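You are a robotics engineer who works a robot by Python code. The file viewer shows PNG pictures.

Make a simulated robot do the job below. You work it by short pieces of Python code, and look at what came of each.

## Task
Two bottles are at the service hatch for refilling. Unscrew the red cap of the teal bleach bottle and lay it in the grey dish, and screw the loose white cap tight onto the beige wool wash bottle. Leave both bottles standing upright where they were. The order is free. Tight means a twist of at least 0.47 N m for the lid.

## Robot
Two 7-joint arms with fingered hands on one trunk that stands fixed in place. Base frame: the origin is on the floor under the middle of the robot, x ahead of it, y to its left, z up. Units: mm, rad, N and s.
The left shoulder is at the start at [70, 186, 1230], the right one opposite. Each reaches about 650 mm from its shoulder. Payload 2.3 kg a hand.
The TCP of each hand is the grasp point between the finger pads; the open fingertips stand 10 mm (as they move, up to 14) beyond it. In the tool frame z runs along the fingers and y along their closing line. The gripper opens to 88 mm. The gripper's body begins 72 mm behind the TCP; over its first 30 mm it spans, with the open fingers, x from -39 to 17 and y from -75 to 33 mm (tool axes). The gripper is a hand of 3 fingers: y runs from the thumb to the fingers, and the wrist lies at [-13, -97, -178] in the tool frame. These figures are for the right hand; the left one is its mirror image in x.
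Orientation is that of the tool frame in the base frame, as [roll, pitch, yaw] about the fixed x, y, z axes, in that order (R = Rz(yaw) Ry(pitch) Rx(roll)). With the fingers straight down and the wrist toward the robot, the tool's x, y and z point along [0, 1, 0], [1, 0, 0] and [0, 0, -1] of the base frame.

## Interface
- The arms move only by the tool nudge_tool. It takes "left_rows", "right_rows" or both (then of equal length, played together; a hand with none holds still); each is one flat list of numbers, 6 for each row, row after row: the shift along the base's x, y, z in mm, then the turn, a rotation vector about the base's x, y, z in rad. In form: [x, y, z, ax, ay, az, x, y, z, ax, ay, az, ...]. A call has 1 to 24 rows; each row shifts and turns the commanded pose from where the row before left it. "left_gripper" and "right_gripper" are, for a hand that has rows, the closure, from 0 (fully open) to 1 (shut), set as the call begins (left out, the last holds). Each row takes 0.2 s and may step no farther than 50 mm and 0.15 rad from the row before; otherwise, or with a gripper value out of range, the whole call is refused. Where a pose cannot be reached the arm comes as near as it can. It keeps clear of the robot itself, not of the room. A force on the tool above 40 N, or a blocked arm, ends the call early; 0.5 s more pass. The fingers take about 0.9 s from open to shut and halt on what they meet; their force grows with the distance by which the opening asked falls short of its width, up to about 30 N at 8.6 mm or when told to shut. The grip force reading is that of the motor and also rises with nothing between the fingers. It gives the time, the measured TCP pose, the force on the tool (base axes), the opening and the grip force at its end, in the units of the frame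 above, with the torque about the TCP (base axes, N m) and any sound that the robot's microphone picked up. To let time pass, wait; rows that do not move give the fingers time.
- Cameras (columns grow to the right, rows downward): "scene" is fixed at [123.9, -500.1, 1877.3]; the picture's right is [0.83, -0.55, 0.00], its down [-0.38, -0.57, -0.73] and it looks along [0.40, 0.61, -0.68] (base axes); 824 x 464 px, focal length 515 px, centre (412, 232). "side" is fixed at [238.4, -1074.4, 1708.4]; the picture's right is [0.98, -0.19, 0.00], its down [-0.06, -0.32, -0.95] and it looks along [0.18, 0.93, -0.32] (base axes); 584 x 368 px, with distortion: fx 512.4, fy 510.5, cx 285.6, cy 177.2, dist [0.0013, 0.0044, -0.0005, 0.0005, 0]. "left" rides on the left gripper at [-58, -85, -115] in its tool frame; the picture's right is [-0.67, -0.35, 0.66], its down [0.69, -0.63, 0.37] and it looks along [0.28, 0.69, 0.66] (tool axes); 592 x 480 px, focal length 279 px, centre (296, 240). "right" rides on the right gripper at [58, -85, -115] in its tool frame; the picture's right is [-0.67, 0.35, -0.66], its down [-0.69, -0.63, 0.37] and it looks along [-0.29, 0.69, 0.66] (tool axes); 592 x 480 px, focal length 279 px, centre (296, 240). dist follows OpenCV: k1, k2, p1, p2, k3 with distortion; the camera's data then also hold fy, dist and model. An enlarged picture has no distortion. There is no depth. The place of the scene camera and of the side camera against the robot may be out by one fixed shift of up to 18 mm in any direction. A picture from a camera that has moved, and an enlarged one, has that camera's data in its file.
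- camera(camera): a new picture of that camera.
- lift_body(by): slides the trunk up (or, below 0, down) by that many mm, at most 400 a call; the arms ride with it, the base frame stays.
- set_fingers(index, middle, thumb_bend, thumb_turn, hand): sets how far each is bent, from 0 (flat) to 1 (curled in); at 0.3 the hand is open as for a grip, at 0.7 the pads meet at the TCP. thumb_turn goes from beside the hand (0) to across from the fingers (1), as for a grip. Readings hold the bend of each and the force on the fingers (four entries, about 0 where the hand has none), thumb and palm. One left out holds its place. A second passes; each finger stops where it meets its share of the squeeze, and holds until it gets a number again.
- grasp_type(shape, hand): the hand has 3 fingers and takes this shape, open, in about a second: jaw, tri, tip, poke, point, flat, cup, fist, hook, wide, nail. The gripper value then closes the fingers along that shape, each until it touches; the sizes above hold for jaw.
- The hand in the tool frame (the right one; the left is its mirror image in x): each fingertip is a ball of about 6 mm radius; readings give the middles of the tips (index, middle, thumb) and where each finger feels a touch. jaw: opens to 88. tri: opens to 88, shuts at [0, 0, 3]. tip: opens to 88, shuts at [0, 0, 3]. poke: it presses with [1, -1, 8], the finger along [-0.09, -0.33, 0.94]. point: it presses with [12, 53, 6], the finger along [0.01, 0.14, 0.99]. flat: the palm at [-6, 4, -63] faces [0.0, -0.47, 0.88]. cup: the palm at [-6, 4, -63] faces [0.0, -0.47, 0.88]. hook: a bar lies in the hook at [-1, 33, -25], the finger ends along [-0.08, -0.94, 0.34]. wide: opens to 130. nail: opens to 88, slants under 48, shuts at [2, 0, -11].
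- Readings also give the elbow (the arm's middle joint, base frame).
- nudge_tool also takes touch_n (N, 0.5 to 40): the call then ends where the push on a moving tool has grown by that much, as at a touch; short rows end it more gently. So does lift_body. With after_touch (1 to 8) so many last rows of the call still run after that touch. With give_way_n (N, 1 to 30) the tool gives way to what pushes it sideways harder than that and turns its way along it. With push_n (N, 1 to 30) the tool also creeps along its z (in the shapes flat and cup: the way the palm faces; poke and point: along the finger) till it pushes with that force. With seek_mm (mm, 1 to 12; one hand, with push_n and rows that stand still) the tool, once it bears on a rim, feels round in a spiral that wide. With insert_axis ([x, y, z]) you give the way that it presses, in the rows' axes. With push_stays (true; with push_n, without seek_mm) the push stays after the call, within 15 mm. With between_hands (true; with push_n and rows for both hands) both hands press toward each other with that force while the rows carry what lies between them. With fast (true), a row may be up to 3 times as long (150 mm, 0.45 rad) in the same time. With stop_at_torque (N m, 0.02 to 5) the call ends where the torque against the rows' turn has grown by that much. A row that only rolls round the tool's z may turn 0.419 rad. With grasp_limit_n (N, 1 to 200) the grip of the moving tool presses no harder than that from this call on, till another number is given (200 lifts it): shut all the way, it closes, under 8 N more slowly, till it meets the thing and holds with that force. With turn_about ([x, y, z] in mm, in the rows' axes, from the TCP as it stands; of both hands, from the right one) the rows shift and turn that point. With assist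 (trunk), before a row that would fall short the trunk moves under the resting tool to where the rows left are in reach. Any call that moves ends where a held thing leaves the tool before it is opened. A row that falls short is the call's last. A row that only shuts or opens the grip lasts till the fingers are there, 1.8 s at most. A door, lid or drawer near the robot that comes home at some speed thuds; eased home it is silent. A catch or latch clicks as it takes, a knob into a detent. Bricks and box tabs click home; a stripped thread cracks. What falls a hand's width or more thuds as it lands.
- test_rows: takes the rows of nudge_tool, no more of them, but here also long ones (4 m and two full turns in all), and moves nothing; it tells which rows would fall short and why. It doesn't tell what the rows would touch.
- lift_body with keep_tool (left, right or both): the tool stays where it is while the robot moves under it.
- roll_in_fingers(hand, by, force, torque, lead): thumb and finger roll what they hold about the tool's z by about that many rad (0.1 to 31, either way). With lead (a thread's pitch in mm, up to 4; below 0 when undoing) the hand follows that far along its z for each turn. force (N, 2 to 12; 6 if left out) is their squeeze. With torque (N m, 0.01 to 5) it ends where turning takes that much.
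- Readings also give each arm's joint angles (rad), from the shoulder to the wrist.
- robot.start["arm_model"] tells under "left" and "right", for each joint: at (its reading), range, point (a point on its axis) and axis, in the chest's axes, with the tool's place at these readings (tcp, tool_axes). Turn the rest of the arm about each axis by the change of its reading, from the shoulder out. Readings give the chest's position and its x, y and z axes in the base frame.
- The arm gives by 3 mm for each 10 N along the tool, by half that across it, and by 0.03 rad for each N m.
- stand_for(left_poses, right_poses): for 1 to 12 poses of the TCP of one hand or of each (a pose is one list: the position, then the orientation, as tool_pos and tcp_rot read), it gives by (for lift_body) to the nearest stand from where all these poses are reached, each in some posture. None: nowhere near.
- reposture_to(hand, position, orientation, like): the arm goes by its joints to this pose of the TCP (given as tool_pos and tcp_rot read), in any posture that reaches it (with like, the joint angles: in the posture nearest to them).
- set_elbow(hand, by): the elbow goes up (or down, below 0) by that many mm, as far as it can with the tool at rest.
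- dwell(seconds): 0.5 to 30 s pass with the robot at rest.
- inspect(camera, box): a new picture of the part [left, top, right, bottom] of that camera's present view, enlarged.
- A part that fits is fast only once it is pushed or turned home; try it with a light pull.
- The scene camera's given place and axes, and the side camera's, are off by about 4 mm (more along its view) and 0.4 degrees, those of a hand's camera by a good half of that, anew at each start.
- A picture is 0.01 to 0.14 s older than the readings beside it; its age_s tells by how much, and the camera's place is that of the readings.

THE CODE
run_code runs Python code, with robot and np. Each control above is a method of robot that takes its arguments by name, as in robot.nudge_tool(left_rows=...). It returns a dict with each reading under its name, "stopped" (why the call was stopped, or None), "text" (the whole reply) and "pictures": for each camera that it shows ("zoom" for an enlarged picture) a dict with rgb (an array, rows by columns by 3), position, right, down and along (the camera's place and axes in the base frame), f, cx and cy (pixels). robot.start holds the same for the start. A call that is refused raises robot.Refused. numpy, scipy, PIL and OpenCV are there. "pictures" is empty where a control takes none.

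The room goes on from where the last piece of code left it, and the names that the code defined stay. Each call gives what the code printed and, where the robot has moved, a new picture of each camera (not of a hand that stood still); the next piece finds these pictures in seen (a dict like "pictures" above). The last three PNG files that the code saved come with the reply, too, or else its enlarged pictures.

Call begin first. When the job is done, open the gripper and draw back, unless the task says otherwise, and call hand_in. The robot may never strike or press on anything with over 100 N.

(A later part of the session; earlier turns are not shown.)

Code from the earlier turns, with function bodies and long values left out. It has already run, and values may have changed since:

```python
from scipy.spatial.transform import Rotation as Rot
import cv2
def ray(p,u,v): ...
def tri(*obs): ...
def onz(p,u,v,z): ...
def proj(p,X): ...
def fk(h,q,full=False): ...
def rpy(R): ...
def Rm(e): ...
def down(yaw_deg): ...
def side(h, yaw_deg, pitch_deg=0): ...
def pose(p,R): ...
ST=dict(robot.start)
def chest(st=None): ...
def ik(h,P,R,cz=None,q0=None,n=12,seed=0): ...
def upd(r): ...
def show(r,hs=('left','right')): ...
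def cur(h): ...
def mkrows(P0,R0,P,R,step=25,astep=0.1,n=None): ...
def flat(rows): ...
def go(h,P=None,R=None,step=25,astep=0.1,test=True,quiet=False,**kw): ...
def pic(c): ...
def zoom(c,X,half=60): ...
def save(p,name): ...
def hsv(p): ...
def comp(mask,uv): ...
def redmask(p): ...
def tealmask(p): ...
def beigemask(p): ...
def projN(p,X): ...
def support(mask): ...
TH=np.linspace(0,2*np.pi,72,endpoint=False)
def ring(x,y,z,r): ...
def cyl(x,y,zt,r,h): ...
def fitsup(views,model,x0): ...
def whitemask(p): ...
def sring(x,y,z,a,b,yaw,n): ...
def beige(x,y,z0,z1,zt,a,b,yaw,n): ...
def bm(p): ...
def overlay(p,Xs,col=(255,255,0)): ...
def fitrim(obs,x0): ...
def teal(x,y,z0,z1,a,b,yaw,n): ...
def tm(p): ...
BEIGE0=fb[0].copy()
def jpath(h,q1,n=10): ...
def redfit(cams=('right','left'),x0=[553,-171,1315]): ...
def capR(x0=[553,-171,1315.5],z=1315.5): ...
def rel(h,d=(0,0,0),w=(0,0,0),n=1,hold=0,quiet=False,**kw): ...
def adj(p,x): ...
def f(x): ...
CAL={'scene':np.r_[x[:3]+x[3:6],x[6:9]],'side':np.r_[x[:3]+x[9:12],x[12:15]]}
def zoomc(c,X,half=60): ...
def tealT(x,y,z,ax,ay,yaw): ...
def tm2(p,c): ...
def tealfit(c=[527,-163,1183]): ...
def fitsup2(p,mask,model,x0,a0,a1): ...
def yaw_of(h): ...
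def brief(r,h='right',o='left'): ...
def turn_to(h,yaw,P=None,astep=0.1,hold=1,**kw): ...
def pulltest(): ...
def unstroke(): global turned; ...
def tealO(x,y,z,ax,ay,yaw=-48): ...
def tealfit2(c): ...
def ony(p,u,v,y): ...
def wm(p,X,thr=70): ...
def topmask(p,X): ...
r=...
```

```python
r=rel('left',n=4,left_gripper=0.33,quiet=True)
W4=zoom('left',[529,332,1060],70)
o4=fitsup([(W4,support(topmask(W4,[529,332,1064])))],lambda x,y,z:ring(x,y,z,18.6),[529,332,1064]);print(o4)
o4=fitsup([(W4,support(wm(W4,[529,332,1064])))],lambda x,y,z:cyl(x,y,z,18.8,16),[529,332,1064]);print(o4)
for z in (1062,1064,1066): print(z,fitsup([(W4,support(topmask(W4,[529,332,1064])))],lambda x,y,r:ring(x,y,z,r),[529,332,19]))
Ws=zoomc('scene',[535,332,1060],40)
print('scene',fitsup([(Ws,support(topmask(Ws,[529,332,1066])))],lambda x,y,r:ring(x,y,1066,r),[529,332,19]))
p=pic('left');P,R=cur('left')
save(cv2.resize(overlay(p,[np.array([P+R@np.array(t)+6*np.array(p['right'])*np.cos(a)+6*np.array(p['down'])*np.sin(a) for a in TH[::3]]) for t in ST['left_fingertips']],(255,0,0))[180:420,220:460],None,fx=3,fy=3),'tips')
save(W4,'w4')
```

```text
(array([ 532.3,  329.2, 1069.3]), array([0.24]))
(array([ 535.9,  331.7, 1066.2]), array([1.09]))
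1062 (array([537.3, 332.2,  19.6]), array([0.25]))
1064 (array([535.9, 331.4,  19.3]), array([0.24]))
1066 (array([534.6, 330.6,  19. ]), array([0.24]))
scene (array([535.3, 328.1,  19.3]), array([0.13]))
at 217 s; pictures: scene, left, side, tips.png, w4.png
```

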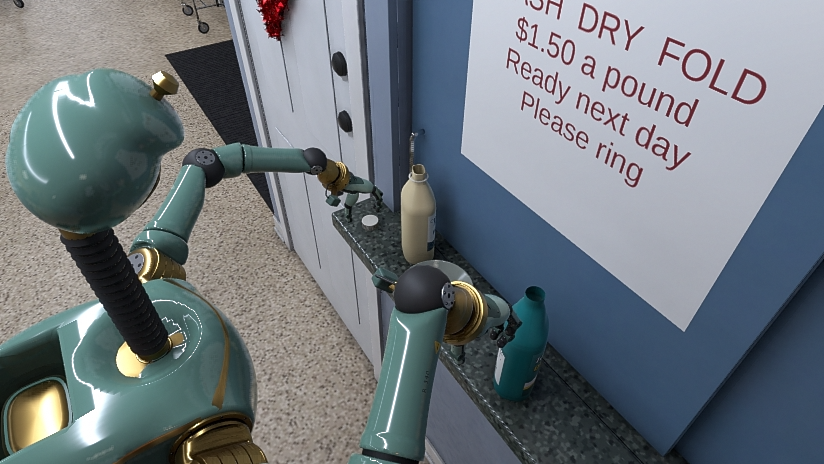

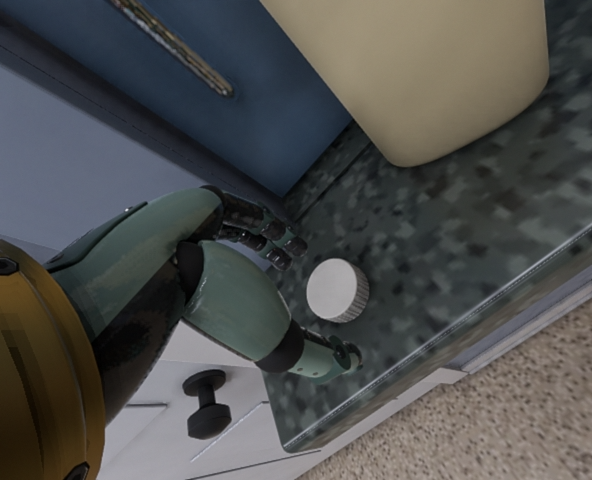

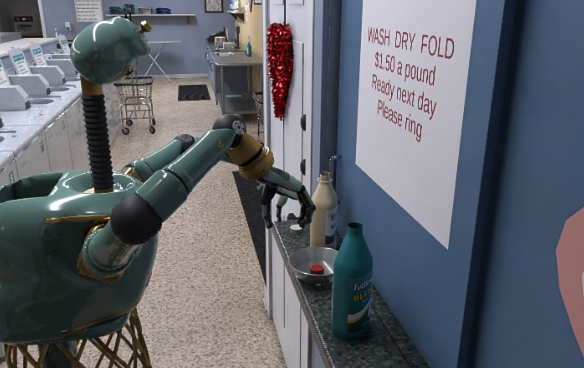

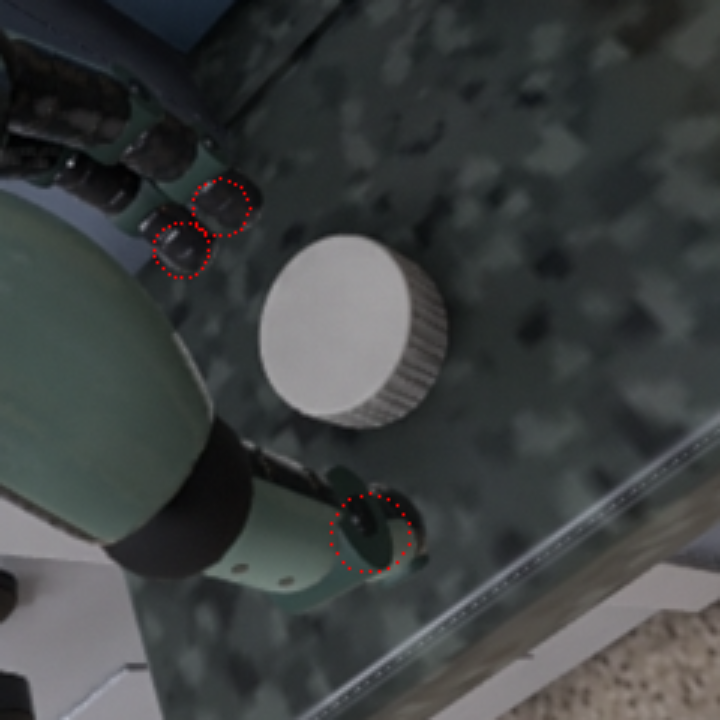

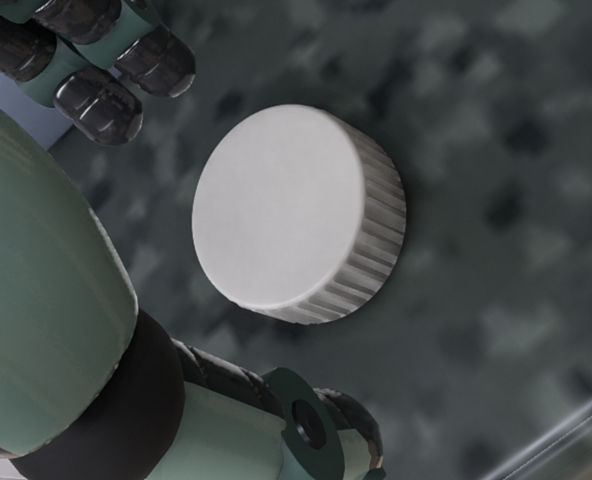

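```python
go('left',[533.5,329.5,1080],down(0),step=8,quiet=True)
r=go('left',[533.5,329.5,1059],down(0),step=3,touch_n=3)
r=rel('left',n=7,left_gripper=1,grasp_limit_n=5)
```

```text
t 219.7 stopped: None chest [6.4, 0.9, 1275.2]
left pos [533.0, 330.3, 1059.6] rot [-3.141, -0.002, 1.572] F [-0.3, -0.2, -0.1] T [-0.05, 0.01, -0.01] gap 59.5 g 0.2 
    q [1.887, 0.85, 0.78, 1.155, -1.29, -0.536, 0.243] el [229.1, 348.2, 1312.0] ff [0.0, 0.0, 0.0, 0.0, 0.1, 0.1] tips [[-4.0, 35.4, 2.7], [9.4, 35.8, 3.6], [-0.6, -37.3, 2.9]]
EXTRA ["left joints allow a turn about the tool's z of: [0.0, 0.0]"]
t 222.4 stopped: None chest [7.2, 1.7, 1276.9]
left pos [532.8, 330.8, 1059.1] rot [-3.141, -0.002, 1.572] F [0.1, 0.0, 0.2] T [-0.01, 0.0, -0.01] gap 31.7 g 5.2 
    q [1.885, 0.85, 0.78, 1.154, -1.288, -0.534, 0.241] el [229.1, 348.2, 1312.0] ff [2.5, 2.5, 0.1, 0.1, 5.2, 0.0] tips [[-4.2, 19.1, 3.0], [9.1, 21.5, 3.4], [0.4, -24.7, 3.3]]
EXTRA ['left_touch: [[-3.2, 16.6, 3.0], [7.6, 18.0, 3.6], [1.8, -21.7, 2.0]]', "left joints allow a turn about the tool's z of: [0.0, 0.0]"]
at 222 s; pictures: scene, left, side
```

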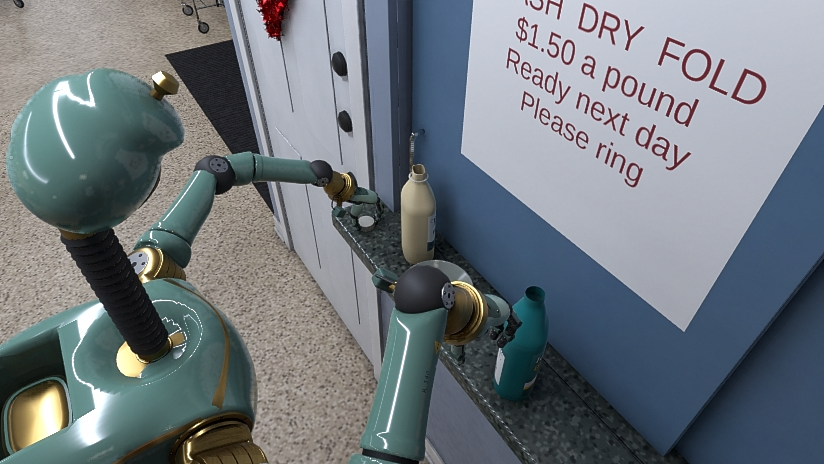

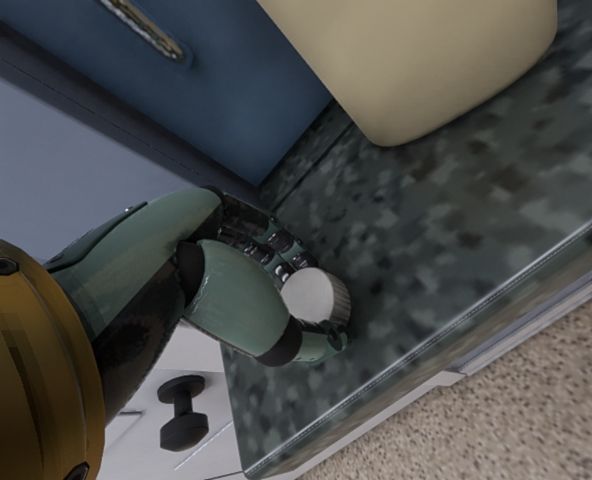

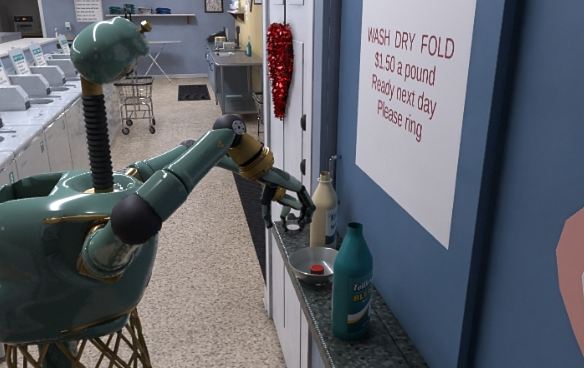

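```python
r=rel('left',n=4,left_gripper=1,grasp_limit_n=12)
G0=zoom('left',cur('left')[0],55)
r=rel('left',(0,0,40),n=5)
go('left',[470,340,1200],down(0),step=20,quiet=True)
go('left',[440,340,1300],down(0),step=20)
go('right',[400,-220,1300],down(0),quiet=True)
G1=zoom('left',cur('left')[0],55)
G2=zoomc('scene',cur('left')[0],30)
save(np.hstack([G0['rgb'],G1['rgb']]),'g01');save(G2,'g2')
G3=zoomc('side',cur('left')[0],25);save(G3,'g3')
```

```text
t 223.3 stopped: None chest [7.2, 1.7, 1276.9]
left pos [532.8, 330.8, 1059.1] rot [-3.141, -0.002, 1.572] F [0.2, 0.5, -0.6] T [-0.01, 0.01, 0.0] gap 30.6 g 8.4 
    q [1.885, 0.85, 0.78, 1.154, -1.288, -0.534, 0.241] el [229.1, 348.2, 1312.0] ff [4.4, 4.2, 0.0, 0.0, 8.8, 0.0] tips [[-4.4, 18.1, 3.2], [10.3, 20.0, 2.2], [-0.7, -24.6, 3.7]]
EXTRA ['left_touch: [[-3.9, 14.7, 3.5], [9.0, 16.2, 3.0], [-0.7, -20.9, 1.9]]', "left joints allow a turn about the tool's z of: [0.0, 0.0]"]
t 225.3 stopped: None chest [7.2, 1.7, 1276.9]
left pos [533.6, 331.3, 1098.8] rot [3.139, -0.007, 1.572] F [-0.1, -0.3, -1.0] T [0.01, 0.0, -0.02] gap 30.2 g 8.5 
    q [2.009, 0.86, 0.773, 1.182, -1.272, -0.635, 0.23] el [222.2, 350.7, 1329.9] ff [4.7, 4.2, 0.1, 0.1, 8.6, 0.0] tips [[-5.9, 18.2, 2.6], [9.2, 21.5, 4.4], [-0.7, -24.6, 3.7]]
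EXTRA ['left_touch: [[-3.1, 14.9, 3.2], [7.9, 17.6, 4.3], [0.1, -21.0, 2.4]]', "left joints allow a turn about the tool's z of: [0.524, -1.396]"]
t 228.7 stopped: None chest [5.8, 0.5, 1274.6]
left pos [439.9, 338.8, 1300.4] rot [3.14, 0.002, 1.57] F [0.6, 0.1, -0.7] T [-0.03, -0.03, -0.02] gap 29.8 g 11.3 
    q [2.681, 1.005, 0.846, 1.328, -1.25, -1.319, 0.195] el [145.6, 372.1, 1390.7] ff [6.1, 6.1, 0.1, 0.0, 11.3, 0.1] tips [[-4.8, 16.9, 3.1], [8.5, 21.1, 3.1], [-0.4, -24.7, 2.2]]
EXTRA ['left_touch: [[-2.9, 14.9, 4.1], [9.3, 16.6, 3.3], [1.5, -21.6, 1.8]]', "left joints allow a turn about the tool's z of: [0.698, -1.745]"]
at 229 s; pictures: scene, right, left, side, g01.png, g2.png, g3.png
```

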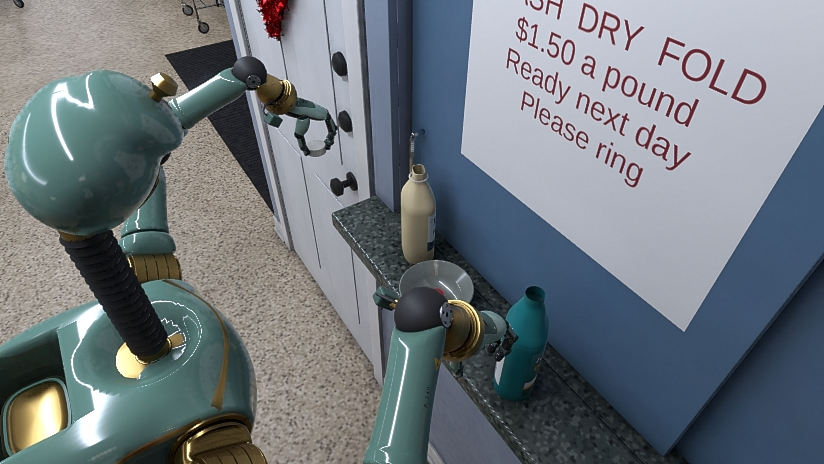

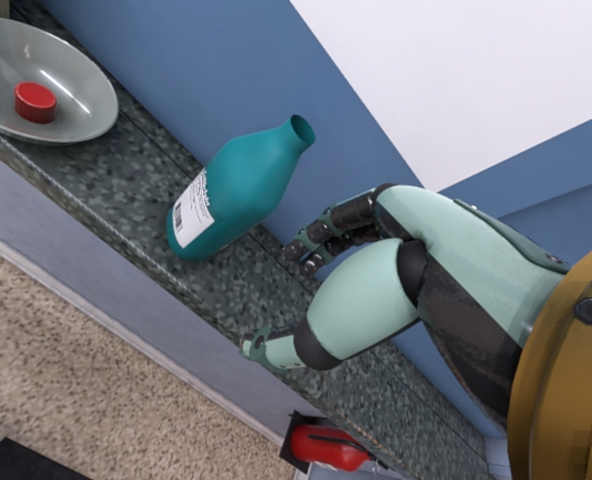

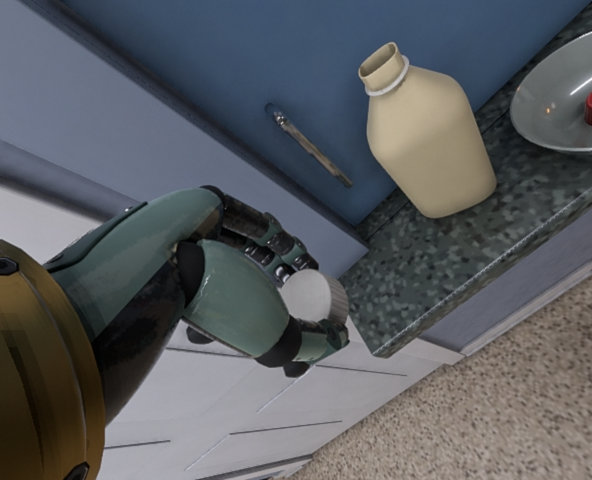

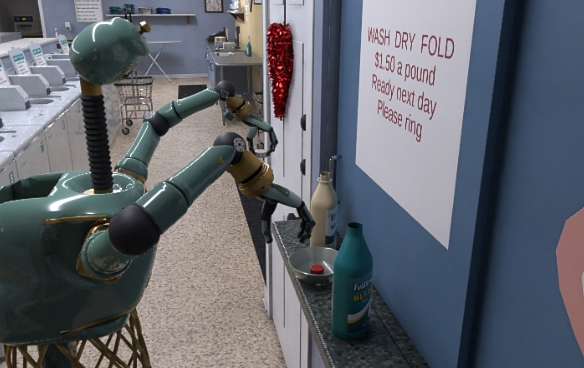

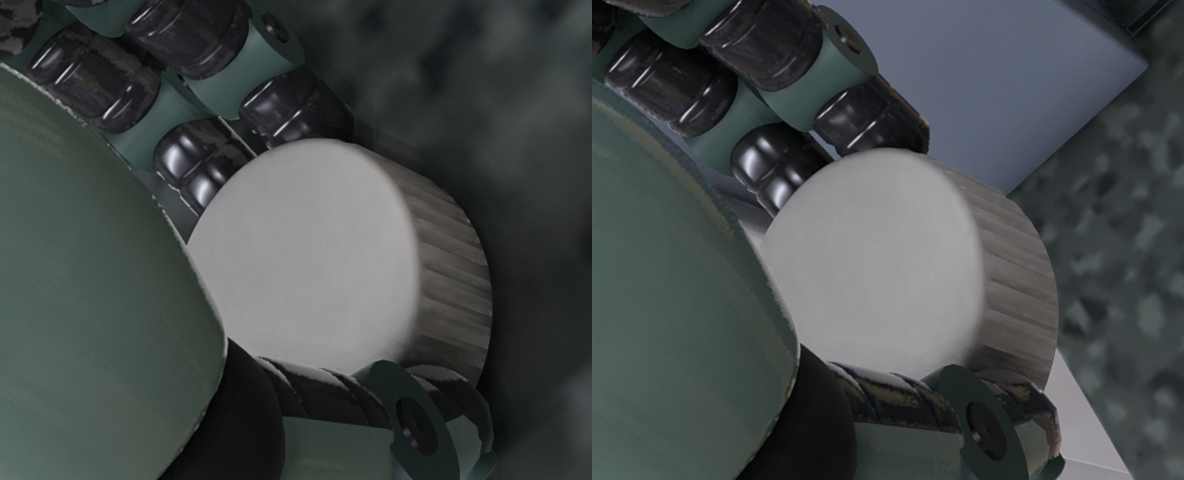

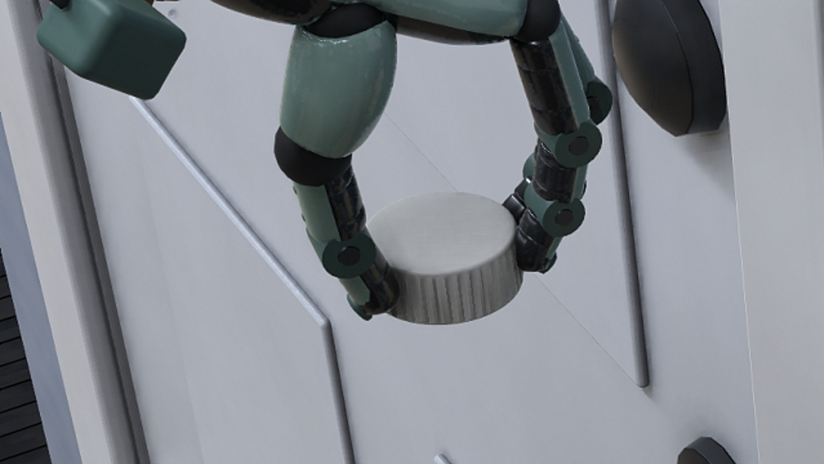

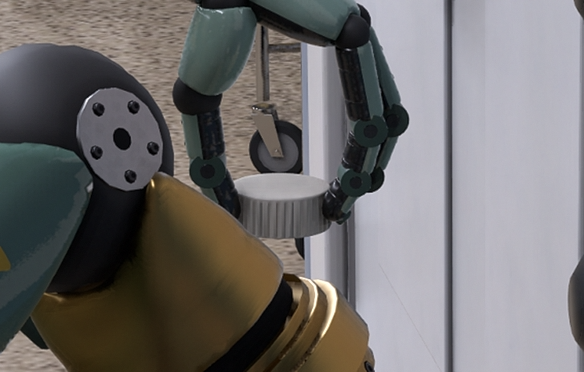

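```python
go('right',[385,-220,1330],down(0),quiet=True)
r=upd(robot.grasp_type(shape='jaw',hand='right'))
P=[425,40,1285];s=ik('right',P,side('right',64),q0=[1.7,0.52,1.4,2.3,-0.02,1.35,0.15])[0];print(s);jpath('right',s[2],10)
```

```text
(np.float64(0.0), np.float64(0.18), array([ 1.72,  0.55,  1.42,  2.33, -0.  ,  1.29,  0.15]), array([ 277., -287., 1301.]), array([ 260.,  -77., 1272.]))
0.0 tcp [ 382. -222. 1328.] fing [ 444. -221. 1320.] thumb [ 325. -222. 1319.] wrist [ 284. -234. 1506.] el [ 143. -359. 1408.]
0.1 tcp [ 390. -148. 1313.] fing [ 450. -131. 1307.] thumb [ 336. -162. 1302.] wrist [ 298. -212. 1483.] el [ 159. -353. 1407.]
0.2 tcp [ 384.  -78. 1306.] fing [ 439.  -48. 1306.] thumb [ 333. -100. 1291.] wrist [ 309. -190. 1458.] el [ 175. -346. 1404.]
0.3 tcp [ 369.  -18. 1310.] fing [ 419.   20. 1316.] thumb [ 322.  -43. 1289.] wrist [ 315. -170. 1431.] el [ 191. -340. 1398.]
0.4 tcp [ 355.   30. 1322.] fing [ 402.   68. 1337.] thumb [ 309.    6. 1297.] wrist [ 317. -152. 1405.] el [ 207. -333. 1390.]
0.5 tcp [ 348.   62. 1339.] fing [ 395.   97. 1360.] thumb [ 301.   44. 1311.] wrist [ 316. -135. 1379.] el [ 222. -325. 1380.]
0.6 tcp [ 352.   79. 1354.] fing [ 403.  107. 1379.] thumb [ 302.   70. 1327.] wrist [ 311. -119. 1353.] el [ 236. -318. 1368.]
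0.7 tcp [ 367.   84. 1360.] fing [ 422.  101. 1383.] thumb [ 314.   85. 1337.] wrist [ 302. -106. 1330.] el [ 249. -310. 1354.]
0.8 tcp [ 388.   78. 1351.] fing [ 448.   84. 1369.] thumb [ 334.   90. 1336.] wrist [ 290.  -94. 1308.] el [ 260. -302. 1338.]
0.9 tcp [ 409.   64. 1326.] fing [ 471.   57. 1335.] thumb [ 357.   87. 1319.] wrist [ 276.  -84. 1289.] el [ 270. -294. 1320.]
1.0 tcp [ 423.   42. 1286.] fing [ 483.   24. 1286.] thumb [ 376.   75. 1286.] wrist [ 259.  -76. 1273.] el [ 278. -286. 1301.]
at 232 s; pictures: scene, right, side
```

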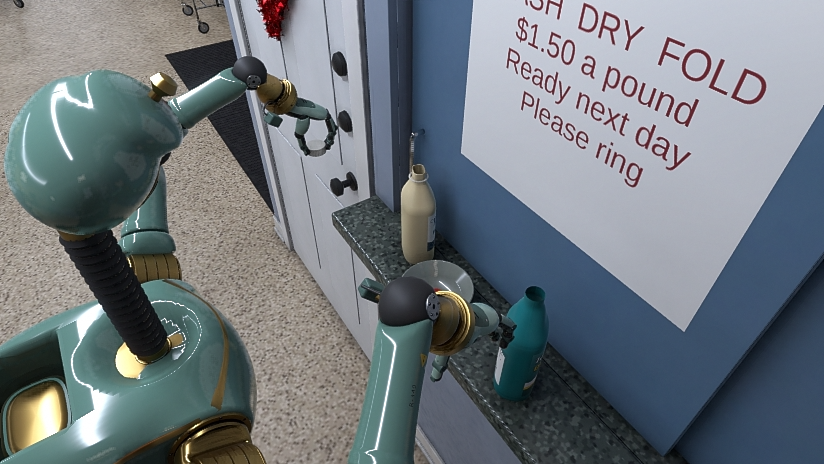

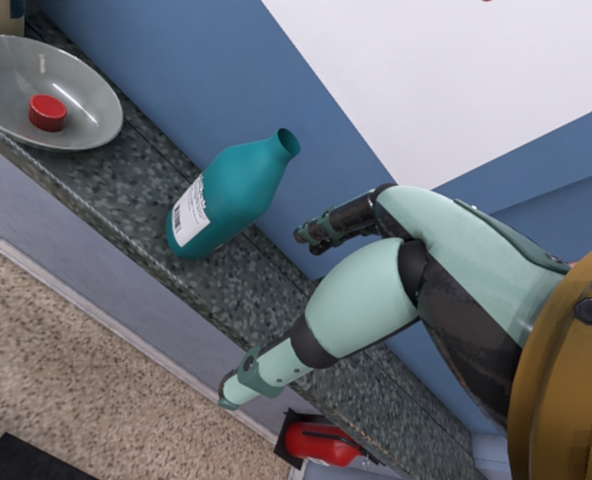

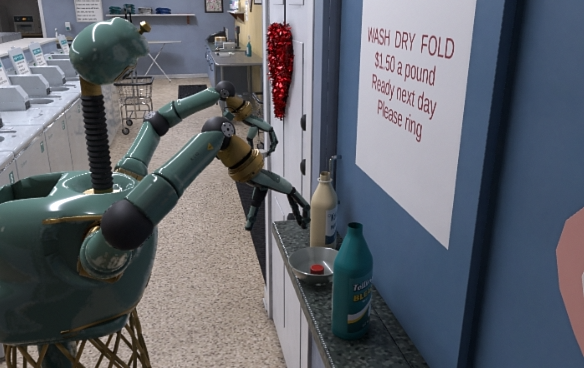

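```python
r=upd(robot.reposture_to(hand='right',position=P,orientation=rpy(side('right',64)),like=s[2].tolist()));show(r)
assert not r['stopped']
r=upd(robot.lift_body(by=-95));show(r)
B1=zoom('left',[584,199,1160],130);B2=zoom('right',[584,199,1180],130)
```

```text
t 235.3 stopped: None chest [5.5, 2.6, 1276.5]
left pos [439.3, 339.0, 1301.5] rot [3.14, 0.002, 1.57] F [0.3, 0.2, 0.2] T [-0.03, -0.01, 0.0] gap 29.5 g 11.5 
    q [2.683, 1.005, 0.846, 1.333, -1.251, -1.319, 0.199] el [146.8, 371.4, 1392.8] ff [6.1, 6.3, 0.0, 0.0, 11.4, 0.1] tips [[-4.8, 16.9, 3.1], [9.2, 20.1, 2.5], [-0.6, -25.0, 2.1]]
right pos [425.8, 39.8, 1284.0] rot [0.584, -1.568, -2.607] F [-0.1, 0.5, -0.2] T [0.03, 0.0, -0.02] gap 87.0 g 0.0 
    q [1.864, 0.534, 1.269, 2.349, -0.009, 1.307, 0.293] el [272.1, -282.4, 1326.7] ff [0.0, 0.0, 0.0, 0.0, 0.0, 0.0] tips [[4.7, 48.3, 2.9], [-9.3, 48.9, 4.4], [0.1, -50.0, 0.6]]
EXTRA ['left_touch: [[-3.3, 13.8, 2.6], [8.4, 16.6, 3.1], [1.0, -21.7, 2.1]]']
t 237.0 stopped: None chest [5.4, 2.4, 1180.7]
left pos [440.6, 339.6, 1206.1] rot [3.14, 0.002, 1.57] F [-0.2, -0.6, -0.1] T [-0.01, 0.04, 0.0] gap 29.5 g 11.5 
    q [2.681, 1.004, 0.848, 1.333, -1.253, -1.319, 0.202] el [144.1, 369.6, 1294.9] ff [6.1, 6.4, 0.0, 0.1, 11.3, 0.0] tips [[-4.8, 16.9, 3.1], [9.2, 20.1, 2.5], [-0.6, -25.0, 2.1]]
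right pos [423.3, 40.4, 1190.8] rot [0.956, -1.567, -2.979] F [0.2, 0.3, -1.1] T [0.01, -0.04, 0.01] gap 87.0 g 0.0 
    q [1.862, 0.536, 1.272, 2.351, -0.009, 1.306, 0.288] el [268.4, -283.9, 1231.0] ff [0.0, 0.0, 0.1, 0.0, 0.0, 0.1] tips [[4.7, 48.3, 2.9], [-9.3, 48.9, 4.4], [0.1, -50.0, 0.6]]
EXTRA ['left_touch: [[-4.3, 13.8, 2.9], [7.4, 16.8, 3.0], [1.3, -21.0, 2.3]]']
at 237 s; pictures: scene, right, left, side, 300_zoom.png, 302_zoom.png
```

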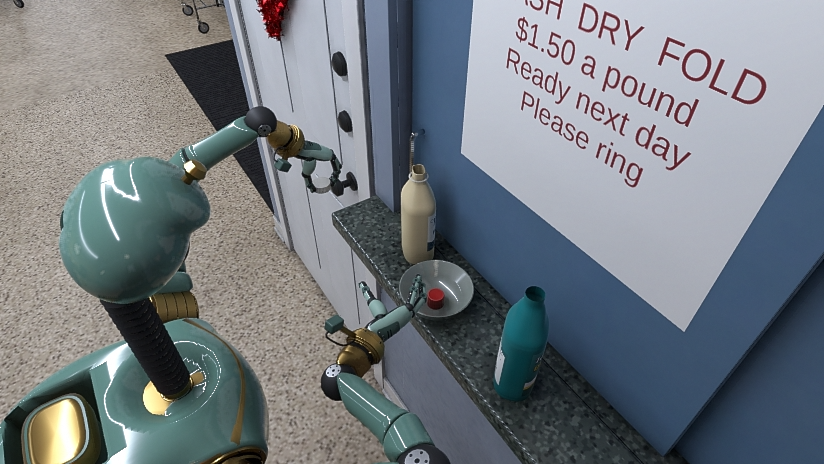

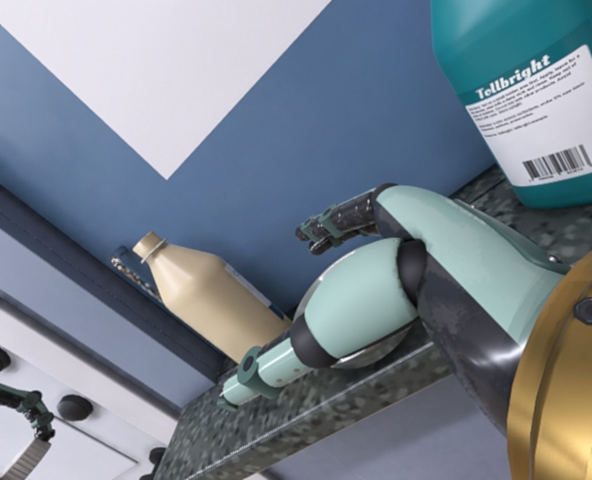

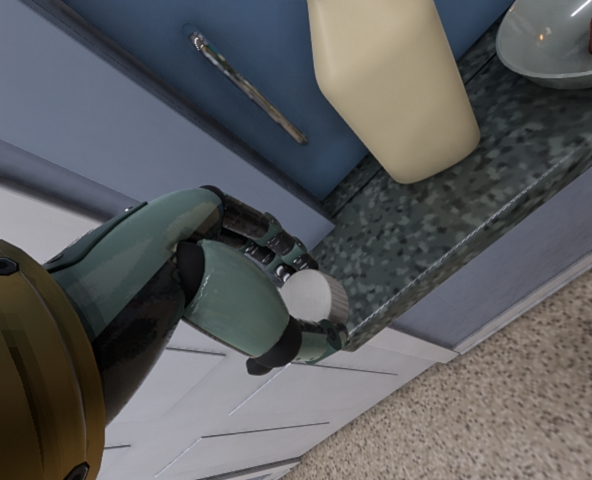

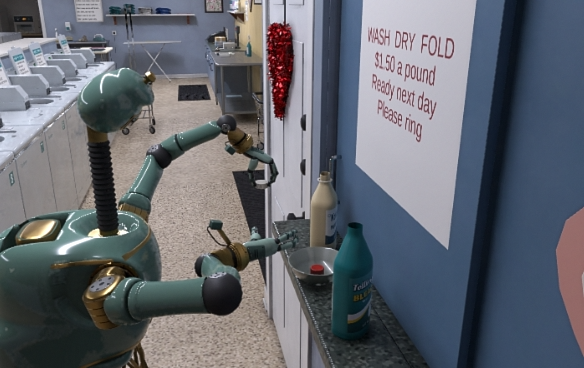

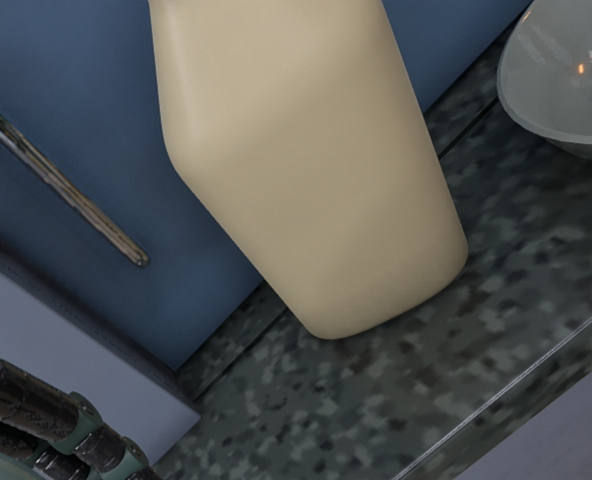

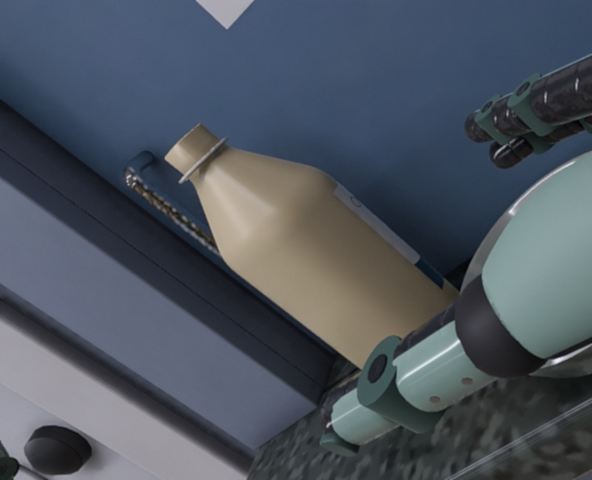

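```python
r=upd(robot.grasp_type(shape='wide',hand='right'))
r=rel('right',n=3,right_gripper=0.22,quiet=True)
Rg=side('right',66);BC=np.array([584.6,199,1172])
go('right',BC-78*Rg[:,2],Rg,step=15,touch_n=3)
B3=pic('right');B4=zoom('left',[584,199,1160],130)
save(np.hstack([overlay(p,[beige(*BEIGE0)],(255,0,0)) for p in (B3,B2)]),'fitb')
for back in (0,3,6,10):
    rows=mkrows(*cur('right'),BC-back*Rg[:,2],Rg,10)
    print(back,robot.test_rows(right_rows=flat(rows))['text'][:200])
```

```text
t 246.7 stopped: None chest [6.6, 2.7, 1180.3]
right pos [553.4, 127.4, 1171.8] rot [-1.838, -1.569, -0.156] F [-0.7, 0.1, 0.1] T [0.0, -0.03, 0.03] gap 100.8 g 0.0 
    q [1.719, 0.096, 1.274, 1.389, -0.059, 0.78, 0.36] el [294.7, -185.1, 1207.9] ff [0.0, 0.0, 0.0, 0.0, 0.0, 0.1] tips [[5.0, 56.0, -1.2], [-8.0, 56.7, -0.5], [-0.4, -56.7, -2.7]]
EXTRA ['left_touch: [[-3.1, 14.1, 2.3], [7.9, 17.4, 2.7], [0.2, -20.8, 1.9]]', "right joints allow a turn about the tool's z of: [1.571, -1.222]"]
0 every row is in reach
right fingertips at the last pose, as now bent (base frame): [[636.0, 175.0, 1176.0], [637.0, 175.0, 1162.0], [532.0, 218.0, 1171.0]]
3 every row is in reach
right fingertips at the last pose, as now bent (base frame): [[634.0, 172.0, 1176.0], [635.0, 173.0, 1162.0], [530.0, 216.0, 1171.0]]
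6 every row is in reach
right fingertips at the last pose, as now bent (base frame): [[633.0, 170.0, 1176.0], [635.0, 170.0, 1162.0], [529.0, 214.0, 1171.0]]
10 every row is in reach
right fingertips at the last pose, as now bent (base frame): [[632.0, 166.0, 1176.0], [633.0, 166.0, 1162.0], [528.0, 210.0, 1171.0]]
at 247 s; pictures: scene, right, side, fitb.png
```

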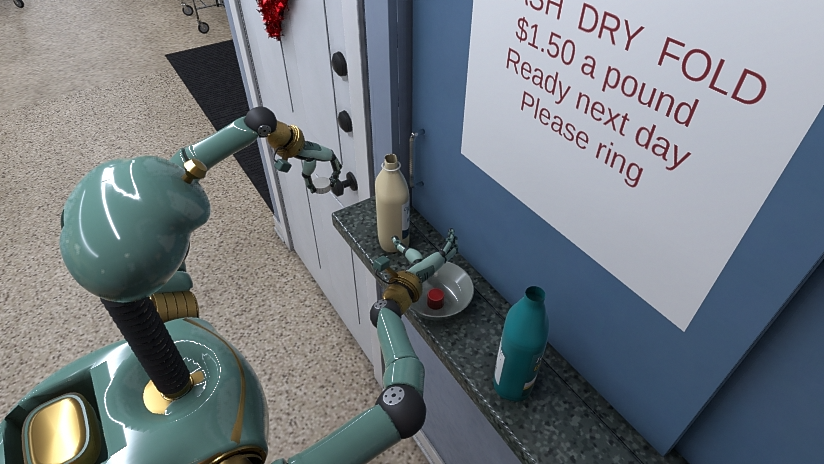

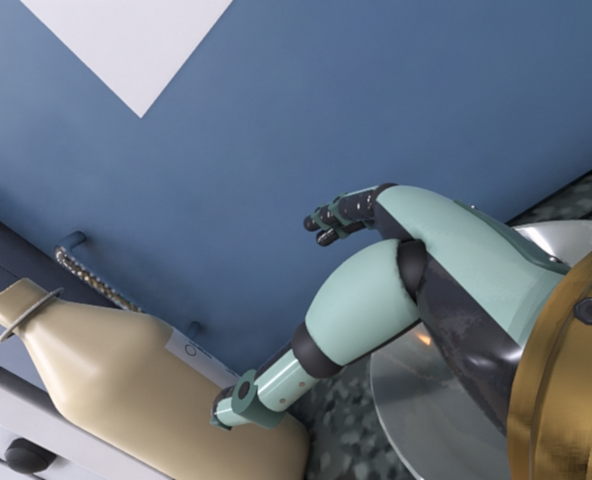

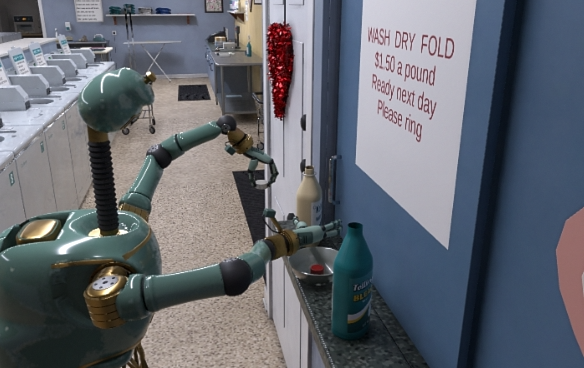

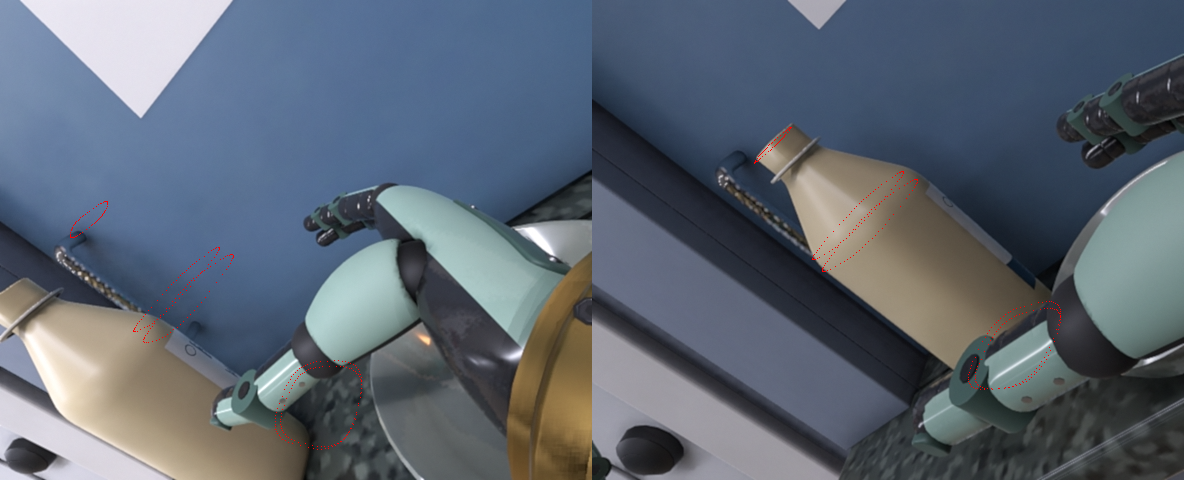

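```python
print(ST['time'])
def beigeT(x,y,z,ax,ay,yaw):
    X=beige(0,0,1050,1196.5,1274.5,46.2,34.6,yaw,3)-[0,0,1170]
    return X@Rot.from_rotvec(np.radians([ax,ay,0])).as_matrix().T+[x,y,z]
ps=[zoomc('scene',[550,240,1160],70),zoomc('side',[550,240,1160],55),pic('left'),pic('right')]
for p,n in zip(ps,'abcd'): save(p,'n_'+n)
ims=[overlay(p,[beige(*BEIGE0)],(255,0,0)) for p in ps]
save(ims[0],'s0');save(ims[1],'s1');save(np.hstack(ims[2:]),'s2')
```

```text
246.7
at 247 s; pictures: s0.png, s1.png, s2.png
```

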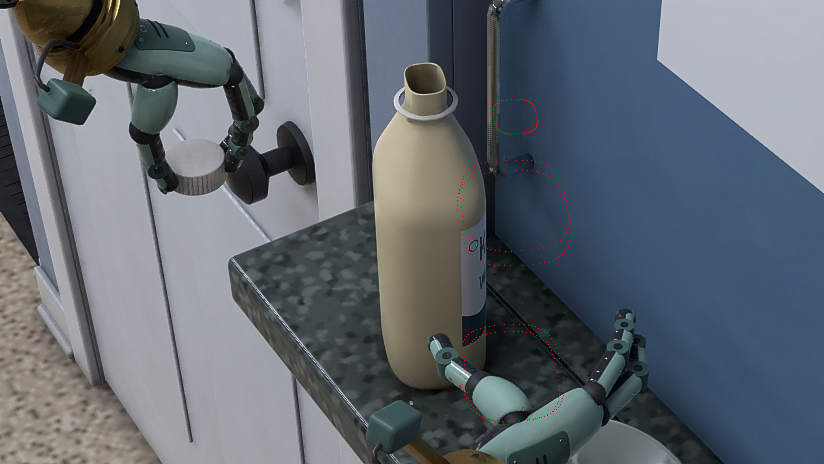

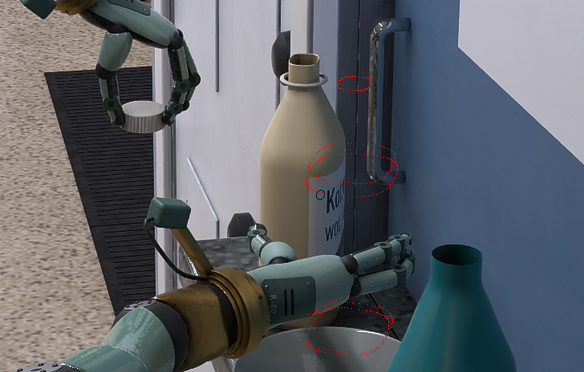

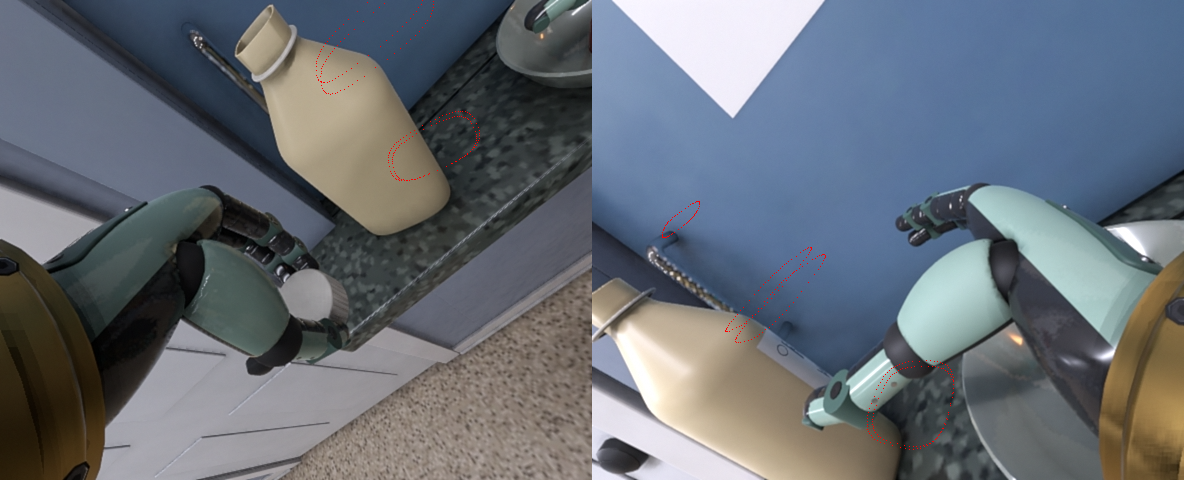

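```python
print('neck',tri((ps[0],425,74),(ps[1],305,58),(ps[2],255,31)))
def bm2(p,c):
    m=beigemask(p);return comp(m,proj(p,np.array(c)+[0,0,20]))|comp(m,proj(p,np.array(c)+[0,0,97]))
c=[552,242,1170]
o=fitsup([(ps[2],support(bm2(ps[2],c)))],lambda x,y,yaw:beigeT(x,y,1170,0,0,yaw),[552,242,63]);print('left only',o)
r=upd(robot.dwell(seconds=3))
p2=pic('left');o2=fitsup([(p2,support(bm2(p2,c)))],lambda x,y,yaw:beigeT(x,y,1170,0,0,yaw),[552,242,63]);print('after 3 s',o2)
BN=o2[0];print('shift',BN[:2]-BEIGE0[:2],np.linalg.norm(BN[:2]-BEIGE0[:2]))
X=beigeT(BN[0],BN[1],1170,0,0,BN[2])
save(np.hstack([overlay(p,[X],(255,0,0)) for p in (p2,ps[3])]),'s2');save(overlay(ps[0],[X],(255,0,0)),'s0')
sc=adj(pic('scene'),CAL['scene']);save(overlay(sc,[ring(531.9,52.4,1099.2,74),tealO(550.3,-168.3,1174,0,0)],(255,0,0)),'s1')
```

```text
neck (array([ 558.1,  260.8, 1276. ]), [1.8, 1.7, 3.4])
left only (array([558. , 260.8,  67.5]), array([2.26]))
after 3 s (array([557.9, 260.7,  67.4]), array([2.34]))
shift [-26.3  61.2] 66.61178574396577
at 250 s; pictures: scene, side, s2.png, s0.png, s1.png
```

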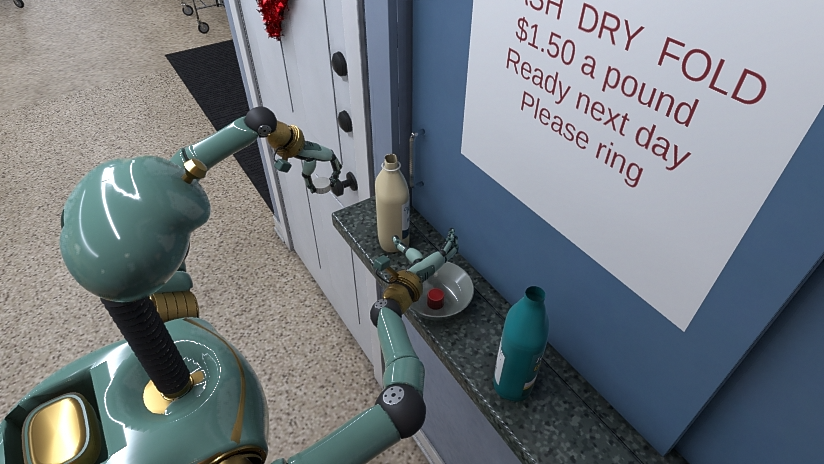

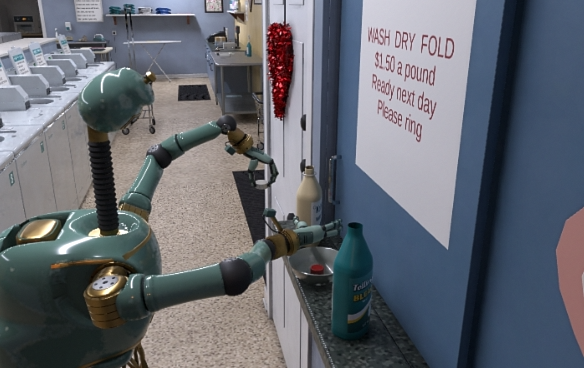

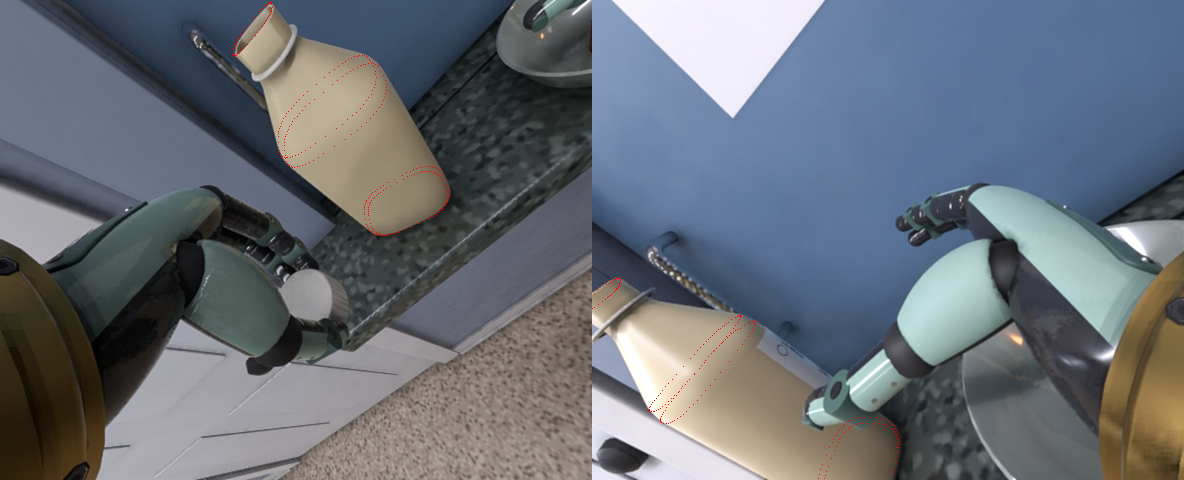

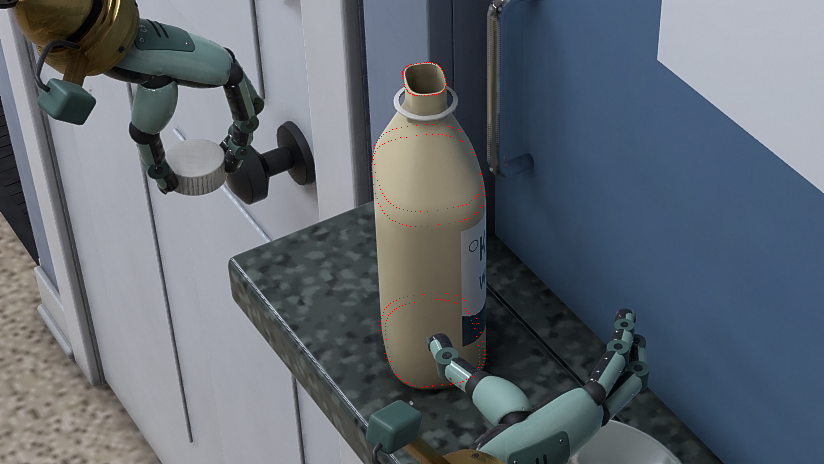

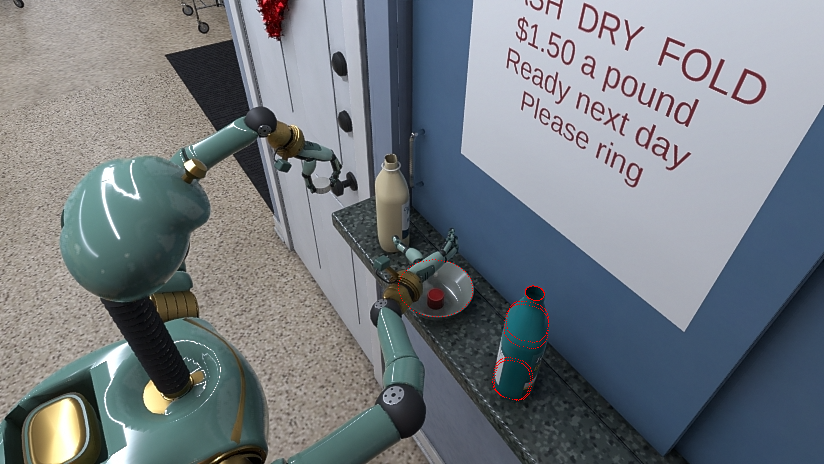

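```python
go('right',[440,20,1190],side('right',64),step=15,quiet=True)
r=upd(robot.lift_body(by=96));show(r)
go('left',[470,360,1150],down(0),step=20,quiet=True)
p=pic('left');save(overlay(p,[X,cyl(525,356,1063,19,16)],(255,0,0)),'s2')
```

```text
t 254.3 stopped: None chest [6.0, 2.5, 1273.9]
left pos [440.2, 341.5, 1300.9] rot [3.14, 0.002, 1.57] F [-0.3, -0.1, 0.4] T [0.0, 0.0, 0.0] gap 29.4 g 8.3 
    q [2.674, 1.002, 0.86, 1.321, -1.253, -1.328, 0.194] el [148.0, 367.8, 1390.5] ff [3.9, 4.9, 0.0, 0.1, 8.6, 0.0] tips [[-4.8, 16.9, 3.1], [10.3, 20.2, 2.8], [-0.4, -24.2, 1.8]]
right pos [439.8, 18.0, 1286.4] rot [-2.655, -1.561, 0.629] F [-0.7, -0.6, -0.3] T [-0.03, -0.02, 0.0] gap 100.8 g 0.1 
    q [1.873, 0.648, 1.265, 2.328, -0.009, 1.173, 0.271] el [260.3, -308.0, 1322.8] ff [0.1, 0.1, 0.1, 0.1, 0.0, 0.0] tips [[5.0, 56.0, -1.2], [-8.0, 56.7, -0.5], [-0.4, -56.7, -2.7]]
EXTRA ['left_touch: [[-2.9, 13.5, 3.1], [8.2, 16.8, 3.0], [0.2, -21.1, 2.2]]']
at 256 s; pictures: scene, right, left, side, s2.png
```

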